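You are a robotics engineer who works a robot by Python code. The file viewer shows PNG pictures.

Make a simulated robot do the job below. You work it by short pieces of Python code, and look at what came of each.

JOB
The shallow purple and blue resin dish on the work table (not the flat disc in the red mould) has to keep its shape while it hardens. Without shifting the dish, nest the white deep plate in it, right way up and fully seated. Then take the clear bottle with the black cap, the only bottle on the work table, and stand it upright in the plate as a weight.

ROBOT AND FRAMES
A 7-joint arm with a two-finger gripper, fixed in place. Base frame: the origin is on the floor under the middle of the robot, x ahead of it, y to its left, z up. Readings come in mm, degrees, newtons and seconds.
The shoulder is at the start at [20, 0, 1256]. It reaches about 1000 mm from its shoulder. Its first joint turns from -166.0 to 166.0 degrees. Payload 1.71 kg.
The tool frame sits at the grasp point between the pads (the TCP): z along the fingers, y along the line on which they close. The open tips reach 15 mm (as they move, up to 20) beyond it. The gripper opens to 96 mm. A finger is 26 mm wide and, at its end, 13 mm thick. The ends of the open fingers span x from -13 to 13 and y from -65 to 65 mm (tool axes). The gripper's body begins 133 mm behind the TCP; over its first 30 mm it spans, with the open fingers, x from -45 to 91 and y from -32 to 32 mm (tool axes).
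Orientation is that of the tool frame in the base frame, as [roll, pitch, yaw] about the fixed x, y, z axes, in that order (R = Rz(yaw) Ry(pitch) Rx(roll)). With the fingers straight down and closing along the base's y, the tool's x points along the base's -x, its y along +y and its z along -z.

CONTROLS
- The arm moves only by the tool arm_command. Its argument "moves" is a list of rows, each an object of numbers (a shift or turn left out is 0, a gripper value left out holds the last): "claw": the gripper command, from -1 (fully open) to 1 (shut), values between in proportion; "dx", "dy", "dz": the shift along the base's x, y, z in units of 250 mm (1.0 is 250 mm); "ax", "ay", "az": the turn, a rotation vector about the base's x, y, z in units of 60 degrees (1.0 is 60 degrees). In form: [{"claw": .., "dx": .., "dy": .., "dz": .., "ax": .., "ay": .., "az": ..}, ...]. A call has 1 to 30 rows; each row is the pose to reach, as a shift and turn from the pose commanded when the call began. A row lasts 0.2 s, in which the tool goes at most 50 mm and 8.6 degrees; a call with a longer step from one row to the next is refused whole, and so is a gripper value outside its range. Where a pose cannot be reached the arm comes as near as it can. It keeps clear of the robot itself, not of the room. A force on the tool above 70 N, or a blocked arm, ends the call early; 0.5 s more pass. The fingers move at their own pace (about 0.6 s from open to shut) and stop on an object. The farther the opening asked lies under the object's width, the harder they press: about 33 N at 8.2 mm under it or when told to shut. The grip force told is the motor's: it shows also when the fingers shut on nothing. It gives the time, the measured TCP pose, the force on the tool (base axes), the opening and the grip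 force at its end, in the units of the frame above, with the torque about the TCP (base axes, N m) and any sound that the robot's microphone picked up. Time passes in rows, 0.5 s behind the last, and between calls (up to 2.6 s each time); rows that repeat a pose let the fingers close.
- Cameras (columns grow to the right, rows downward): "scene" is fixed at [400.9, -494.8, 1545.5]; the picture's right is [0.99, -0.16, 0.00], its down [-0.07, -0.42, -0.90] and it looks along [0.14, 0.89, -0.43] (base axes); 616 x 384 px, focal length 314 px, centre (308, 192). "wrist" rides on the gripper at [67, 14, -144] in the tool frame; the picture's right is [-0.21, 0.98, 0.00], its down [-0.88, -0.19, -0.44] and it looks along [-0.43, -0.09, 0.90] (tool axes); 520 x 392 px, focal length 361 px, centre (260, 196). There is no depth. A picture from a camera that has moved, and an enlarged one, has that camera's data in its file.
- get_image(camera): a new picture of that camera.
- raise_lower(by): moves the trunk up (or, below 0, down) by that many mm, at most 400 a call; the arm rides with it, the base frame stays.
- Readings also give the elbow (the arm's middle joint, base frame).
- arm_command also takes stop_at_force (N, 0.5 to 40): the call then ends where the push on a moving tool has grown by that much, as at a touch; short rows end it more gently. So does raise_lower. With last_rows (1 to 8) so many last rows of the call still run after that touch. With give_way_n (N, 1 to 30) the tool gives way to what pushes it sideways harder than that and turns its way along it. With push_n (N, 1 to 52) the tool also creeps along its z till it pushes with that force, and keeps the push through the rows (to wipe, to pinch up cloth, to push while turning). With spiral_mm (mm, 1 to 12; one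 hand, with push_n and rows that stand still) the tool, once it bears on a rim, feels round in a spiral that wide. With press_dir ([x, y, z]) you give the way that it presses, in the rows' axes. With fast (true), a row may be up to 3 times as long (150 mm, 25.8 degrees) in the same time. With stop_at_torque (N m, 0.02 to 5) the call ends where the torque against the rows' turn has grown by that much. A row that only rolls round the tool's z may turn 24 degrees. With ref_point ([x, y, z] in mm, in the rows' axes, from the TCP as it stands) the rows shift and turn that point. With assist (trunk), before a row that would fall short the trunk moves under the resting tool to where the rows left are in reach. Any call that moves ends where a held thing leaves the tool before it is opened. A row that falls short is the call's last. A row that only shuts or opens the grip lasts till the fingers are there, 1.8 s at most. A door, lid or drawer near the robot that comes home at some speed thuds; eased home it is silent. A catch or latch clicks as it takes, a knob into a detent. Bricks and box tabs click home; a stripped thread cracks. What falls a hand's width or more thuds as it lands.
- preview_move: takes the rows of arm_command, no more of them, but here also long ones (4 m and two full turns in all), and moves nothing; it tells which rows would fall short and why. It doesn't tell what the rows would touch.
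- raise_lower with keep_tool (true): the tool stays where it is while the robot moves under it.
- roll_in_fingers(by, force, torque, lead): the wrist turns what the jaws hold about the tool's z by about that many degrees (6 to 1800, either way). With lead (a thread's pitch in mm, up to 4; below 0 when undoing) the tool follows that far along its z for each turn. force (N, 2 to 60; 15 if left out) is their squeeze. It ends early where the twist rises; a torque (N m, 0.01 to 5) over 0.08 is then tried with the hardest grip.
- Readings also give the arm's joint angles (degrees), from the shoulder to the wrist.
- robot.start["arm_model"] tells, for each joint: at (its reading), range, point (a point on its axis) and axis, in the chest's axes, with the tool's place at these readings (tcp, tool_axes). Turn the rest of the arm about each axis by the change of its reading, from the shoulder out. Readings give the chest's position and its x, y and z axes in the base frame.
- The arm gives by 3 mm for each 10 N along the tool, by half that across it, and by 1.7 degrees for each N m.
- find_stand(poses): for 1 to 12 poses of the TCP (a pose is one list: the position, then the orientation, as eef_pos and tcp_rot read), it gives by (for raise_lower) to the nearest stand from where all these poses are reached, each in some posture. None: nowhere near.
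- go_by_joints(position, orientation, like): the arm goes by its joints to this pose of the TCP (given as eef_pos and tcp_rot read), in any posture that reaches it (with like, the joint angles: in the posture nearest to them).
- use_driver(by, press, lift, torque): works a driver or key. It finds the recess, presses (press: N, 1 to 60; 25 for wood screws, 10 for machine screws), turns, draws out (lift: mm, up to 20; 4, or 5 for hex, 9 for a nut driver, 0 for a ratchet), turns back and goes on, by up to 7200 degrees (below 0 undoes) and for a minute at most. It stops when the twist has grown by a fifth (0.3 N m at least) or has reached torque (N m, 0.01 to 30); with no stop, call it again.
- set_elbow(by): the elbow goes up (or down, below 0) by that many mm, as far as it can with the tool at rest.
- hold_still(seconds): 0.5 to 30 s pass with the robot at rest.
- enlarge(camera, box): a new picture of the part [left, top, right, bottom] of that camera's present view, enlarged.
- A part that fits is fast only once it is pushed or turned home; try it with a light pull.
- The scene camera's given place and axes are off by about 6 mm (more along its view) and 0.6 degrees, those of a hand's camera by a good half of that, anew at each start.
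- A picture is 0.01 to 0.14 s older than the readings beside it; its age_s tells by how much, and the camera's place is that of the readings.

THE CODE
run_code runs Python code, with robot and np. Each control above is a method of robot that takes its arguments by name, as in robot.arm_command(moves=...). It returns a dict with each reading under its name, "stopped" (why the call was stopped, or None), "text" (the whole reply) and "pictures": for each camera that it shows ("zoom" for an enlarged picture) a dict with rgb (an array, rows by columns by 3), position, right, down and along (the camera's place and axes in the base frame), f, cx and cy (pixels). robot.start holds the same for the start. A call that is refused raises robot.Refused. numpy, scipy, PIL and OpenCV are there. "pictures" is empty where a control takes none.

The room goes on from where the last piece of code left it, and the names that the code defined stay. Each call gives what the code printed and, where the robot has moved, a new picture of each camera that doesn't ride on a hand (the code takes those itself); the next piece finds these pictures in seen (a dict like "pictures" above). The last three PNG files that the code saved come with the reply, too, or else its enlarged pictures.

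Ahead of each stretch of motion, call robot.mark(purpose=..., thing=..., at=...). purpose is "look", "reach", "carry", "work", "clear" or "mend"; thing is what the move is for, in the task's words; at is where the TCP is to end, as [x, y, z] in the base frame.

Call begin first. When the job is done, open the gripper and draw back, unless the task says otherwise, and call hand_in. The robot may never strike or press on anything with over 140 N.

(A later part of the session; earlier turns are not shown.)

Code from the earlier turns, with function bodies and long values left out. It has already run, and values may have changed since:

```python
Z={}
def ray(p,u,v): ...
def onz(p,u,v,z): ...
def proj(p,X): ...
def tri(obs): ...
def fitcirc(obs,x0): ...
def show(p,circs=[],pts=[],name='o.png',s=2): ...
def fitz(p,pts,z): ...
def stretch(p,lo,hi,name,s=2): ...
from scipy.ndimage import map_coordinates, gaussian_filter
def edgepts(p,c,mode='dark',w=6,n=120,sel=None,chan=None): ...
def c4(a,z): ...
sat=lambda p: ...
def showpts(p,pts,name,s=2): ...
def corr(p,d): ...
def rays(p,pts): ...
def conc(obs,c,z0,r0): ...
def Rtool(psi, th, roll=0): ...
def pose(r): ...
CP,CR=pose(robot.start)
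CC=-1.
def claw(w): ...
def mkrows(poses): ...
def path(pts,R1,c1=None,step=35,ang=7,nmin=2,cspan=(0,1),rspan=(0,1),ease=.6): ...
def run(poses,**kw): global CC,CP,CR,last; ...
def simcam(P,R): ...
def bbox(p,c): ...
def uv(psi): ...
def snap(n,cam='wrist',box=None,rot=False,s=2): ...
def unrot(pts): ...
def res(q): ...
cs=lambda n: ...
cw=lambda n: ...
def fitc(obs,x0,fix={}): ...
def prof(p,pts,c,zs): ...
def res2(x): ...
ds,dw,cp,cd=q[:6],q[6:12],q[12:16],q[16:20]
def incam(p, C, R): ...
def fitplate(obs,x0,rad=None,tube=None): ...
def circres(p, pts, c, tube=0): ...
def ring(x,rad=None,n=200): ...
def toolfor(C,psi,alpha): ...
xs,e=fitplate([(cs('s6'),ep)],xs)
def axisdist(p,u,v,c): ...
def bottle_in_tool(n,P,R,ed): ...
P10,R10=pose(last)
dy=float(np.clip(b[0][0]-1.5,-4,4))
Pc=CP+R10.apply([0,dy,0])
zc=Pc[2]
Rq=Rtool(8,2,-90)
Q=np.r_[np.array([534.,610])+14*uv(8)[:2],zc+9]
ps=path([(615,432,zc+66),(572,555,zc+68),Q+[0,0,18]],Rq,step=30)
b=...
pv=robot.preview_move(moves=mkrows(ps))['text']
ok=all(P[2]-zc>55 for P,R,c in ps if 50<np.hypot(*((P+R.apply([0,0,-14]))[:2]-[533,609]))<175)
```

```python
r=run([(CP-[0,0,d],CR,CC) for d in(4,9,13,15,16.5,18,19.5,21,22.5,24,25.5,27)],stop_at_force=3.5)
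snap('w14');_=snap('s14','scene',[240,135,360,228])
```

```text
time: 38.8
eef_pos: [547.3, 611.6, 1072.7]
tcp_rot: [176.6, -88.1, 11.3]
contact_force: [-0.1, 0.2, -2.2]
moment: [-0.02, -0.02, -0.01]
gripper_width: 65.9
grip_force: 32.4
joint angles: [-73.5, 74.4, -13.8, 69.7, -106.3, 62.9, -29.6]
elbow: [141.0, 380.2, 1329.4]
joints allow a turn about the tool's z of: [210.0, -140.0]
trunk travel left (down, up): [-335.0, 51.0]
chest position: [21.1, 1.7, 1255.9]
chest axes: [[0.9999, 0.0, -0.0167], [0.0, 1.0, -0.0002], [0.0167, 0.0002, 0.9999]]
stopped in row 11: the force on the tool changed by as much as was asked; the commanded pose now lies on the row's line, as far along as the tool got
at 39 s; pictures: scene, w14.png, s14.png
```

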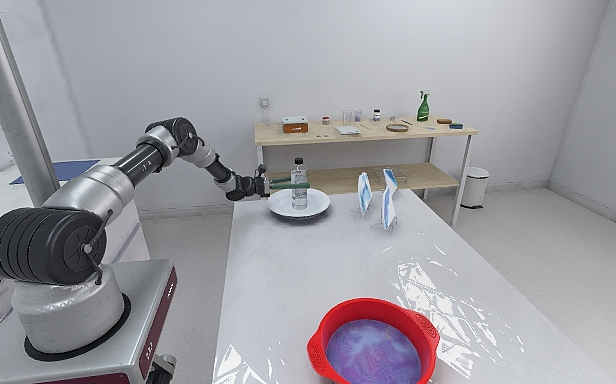

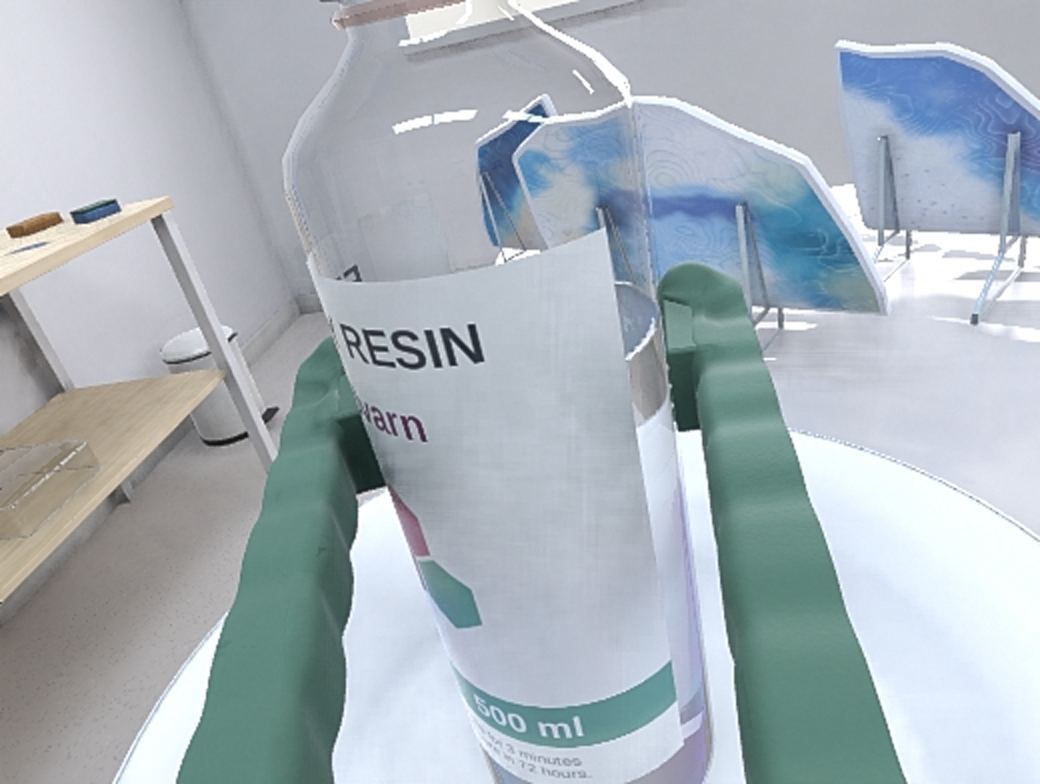

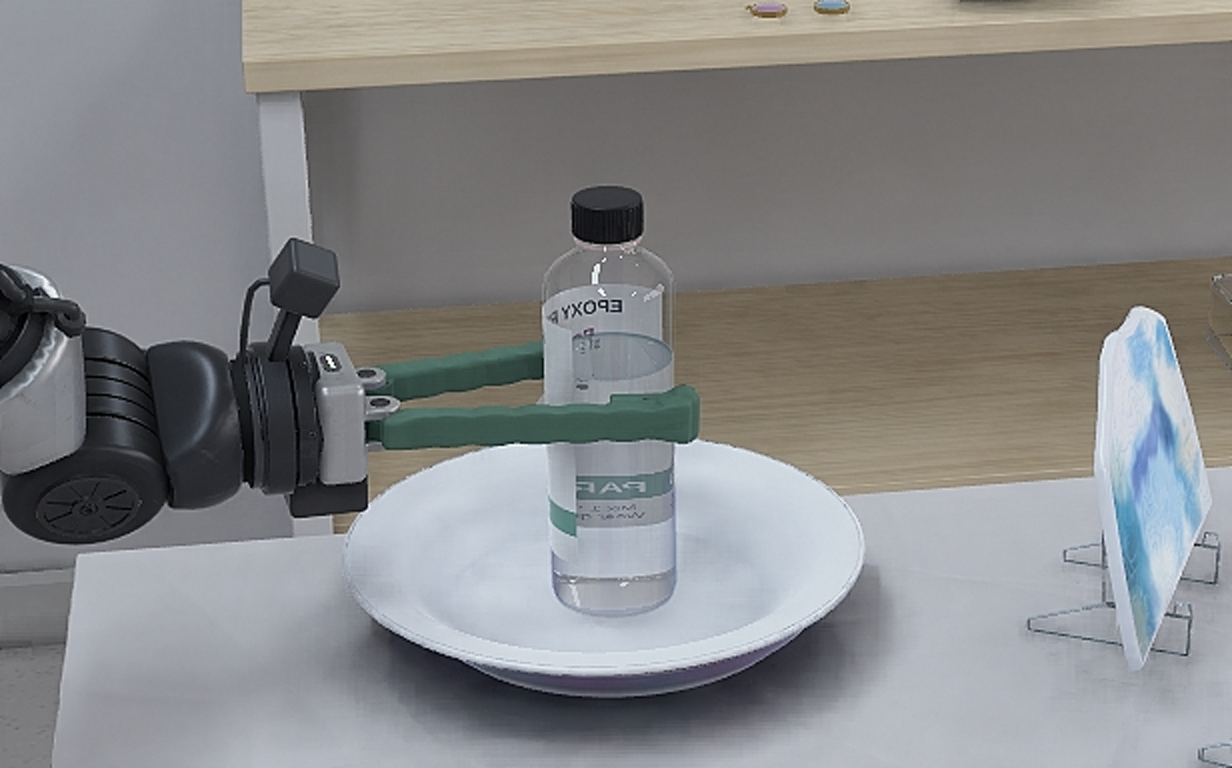

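```python
End=CP-175*uv(8)+[0,0,55]
robot.mark(purpose='clear',thing='clear bottle with the black cap',at=End.tolist())
ps=[(CP.copy(),CR,-1.0)]+[(P,R,-1.0) for P,R,c in path([CP-70*uv(8)+[0,0,10],End],CR,step=30)]
r=run(ps)
snap('w15');snap('s15','scene',[240,135,360,228]);snap('s16','scene',[255,170,345,228])
ep=edgepts(cs('s16'),[xs[0],xs[1],xs[2],cp[3]+2.5],mode='fall',w=4,sel=lambda u,v:not(250<u<360 and v<200));x16,e=fitplate([(cs('s16'),ep)],xs);print('plate',x16,e,'before',xs)
for n in('s4','s16'):
    g=gaussian_filter(Z[n]['rgb'].astype(float).mean(2),.8);o=[]
    for u,v in((220,315),(260,324),(300,327),(350,324),(400,310),(430,293)):
        pr=g[v-5:v+6,u-1:u+2].mean(1);d=np.clip(pr[:-1]-pr[1:],0,None)**2;o.append(round(v-5+(d*np.arange(10)).sum()/d.sum(),2))
    print(n,np.array(o))
```

```text
time: 42.4
eef_pos: [375.9, 587.5, 1128.6]
tcp_rot: [175.5, -88.0, 12.3]
contact_force: [-0.3, 0.9, -0.4]
moment: [-0.01, 0.01, -0.01]
gripper_width: 95.4
grip_force: 0.0
joint angles: [-88.4, 61.0, -10.2, 92.1, -98.6, 74.7, -25.4]
elbow: [39.3, 370.4, 1418.0]
joints allow a turn about the tool's z of: [200.0, -100.0]
trunk travel left (down, up): [-335.0, 51.0]
chest position: [21.4, 0.1, 1255.6]
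chest axes: [[0.9999, 0.0, -0.0165], [0.0, 1.0, -0.0001], [0.0165, 0.0001, 0.9999]]
plate [533.45 607.82 991.98   0.02  -0.13] 0.2504717558904562 before [533.36 607.18 992.35  -0.    -0.13]
s4 [313.7  323.16 326.18 322.31 308.71 292.68]
s16 [313.95 323.19 326.21 322.29 308.64 292.63]
at 42 s; pictures: scene, w15.png, s15.png, s16.png
```

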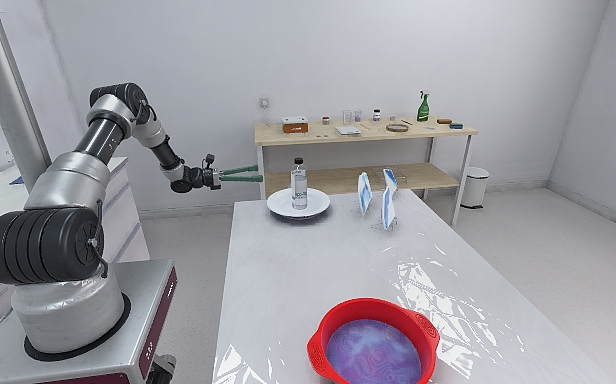

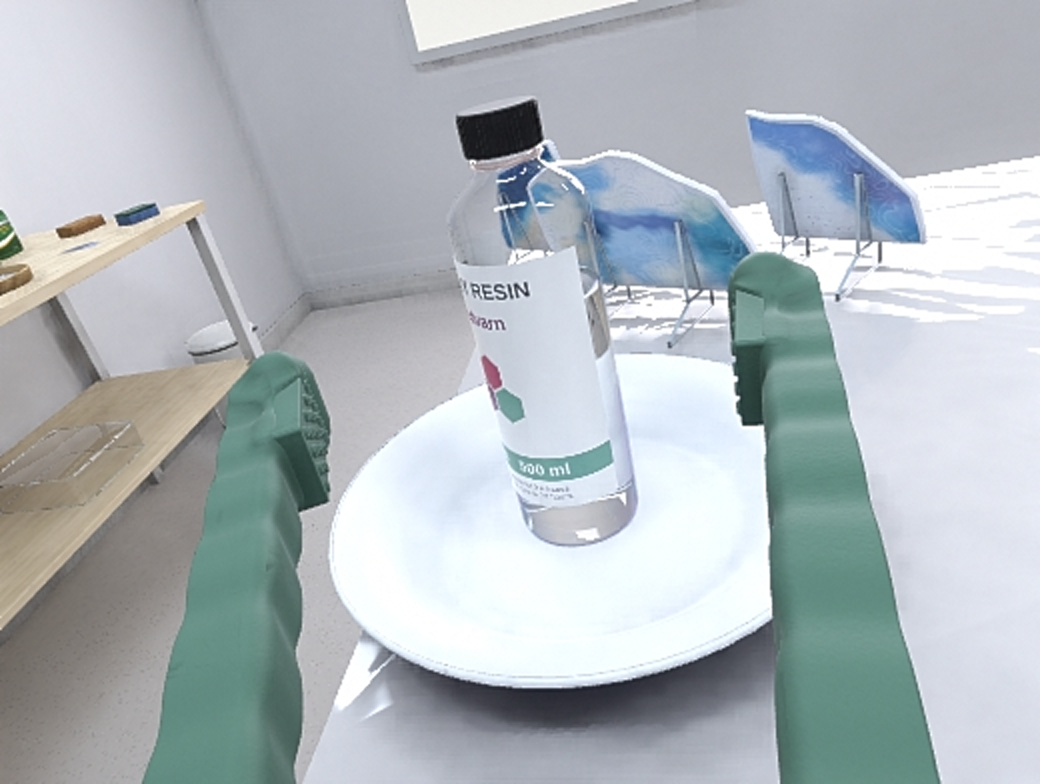

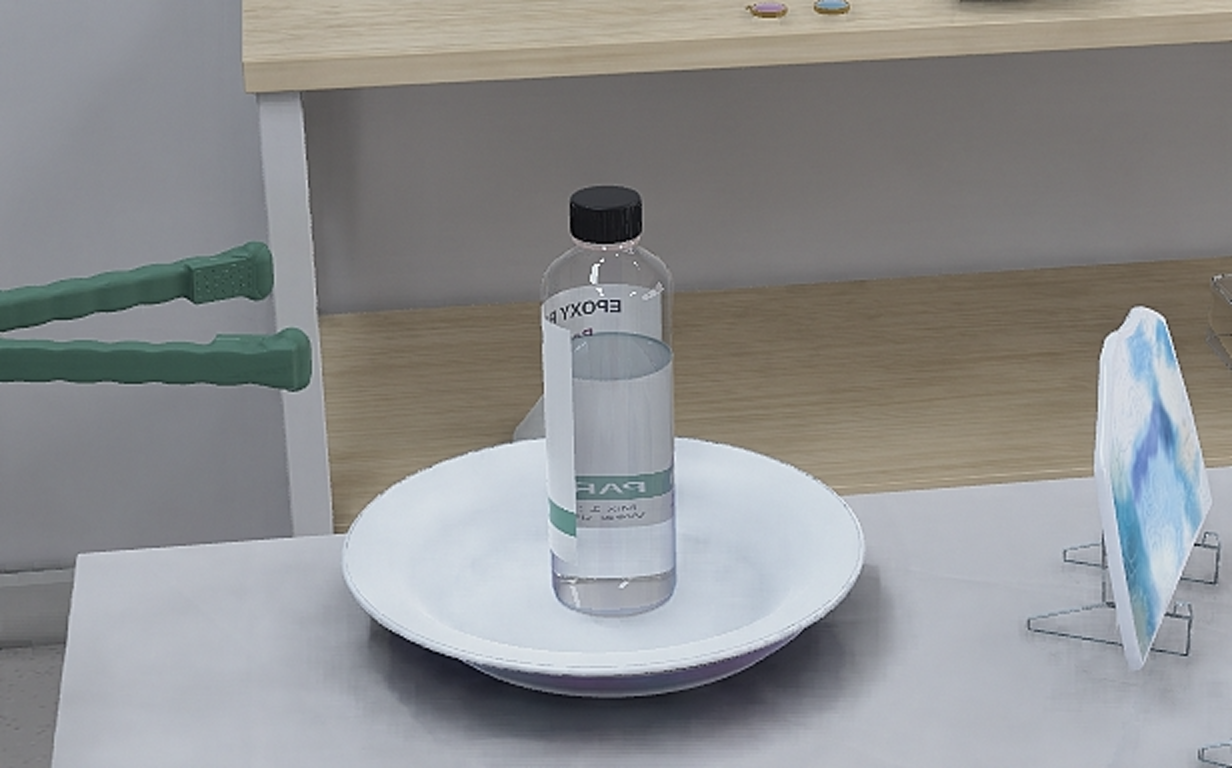

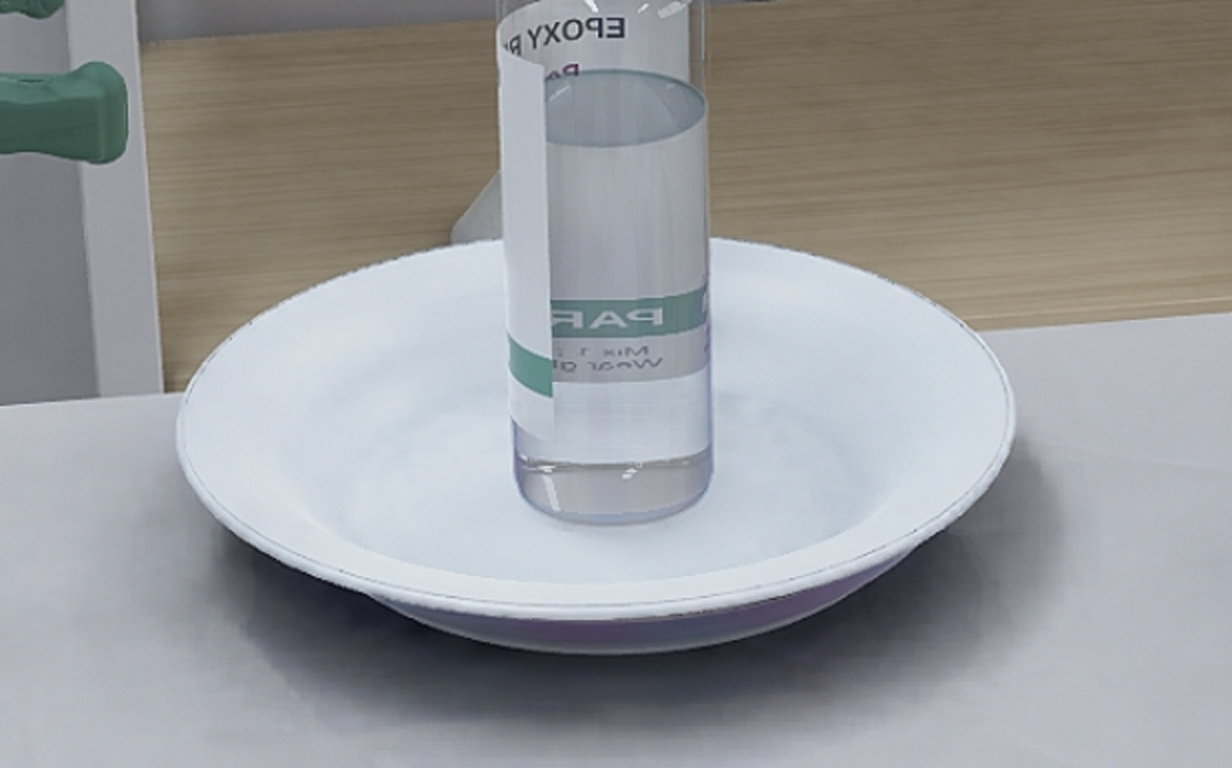

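Request:
hand_in()

```text
Handed in.
```

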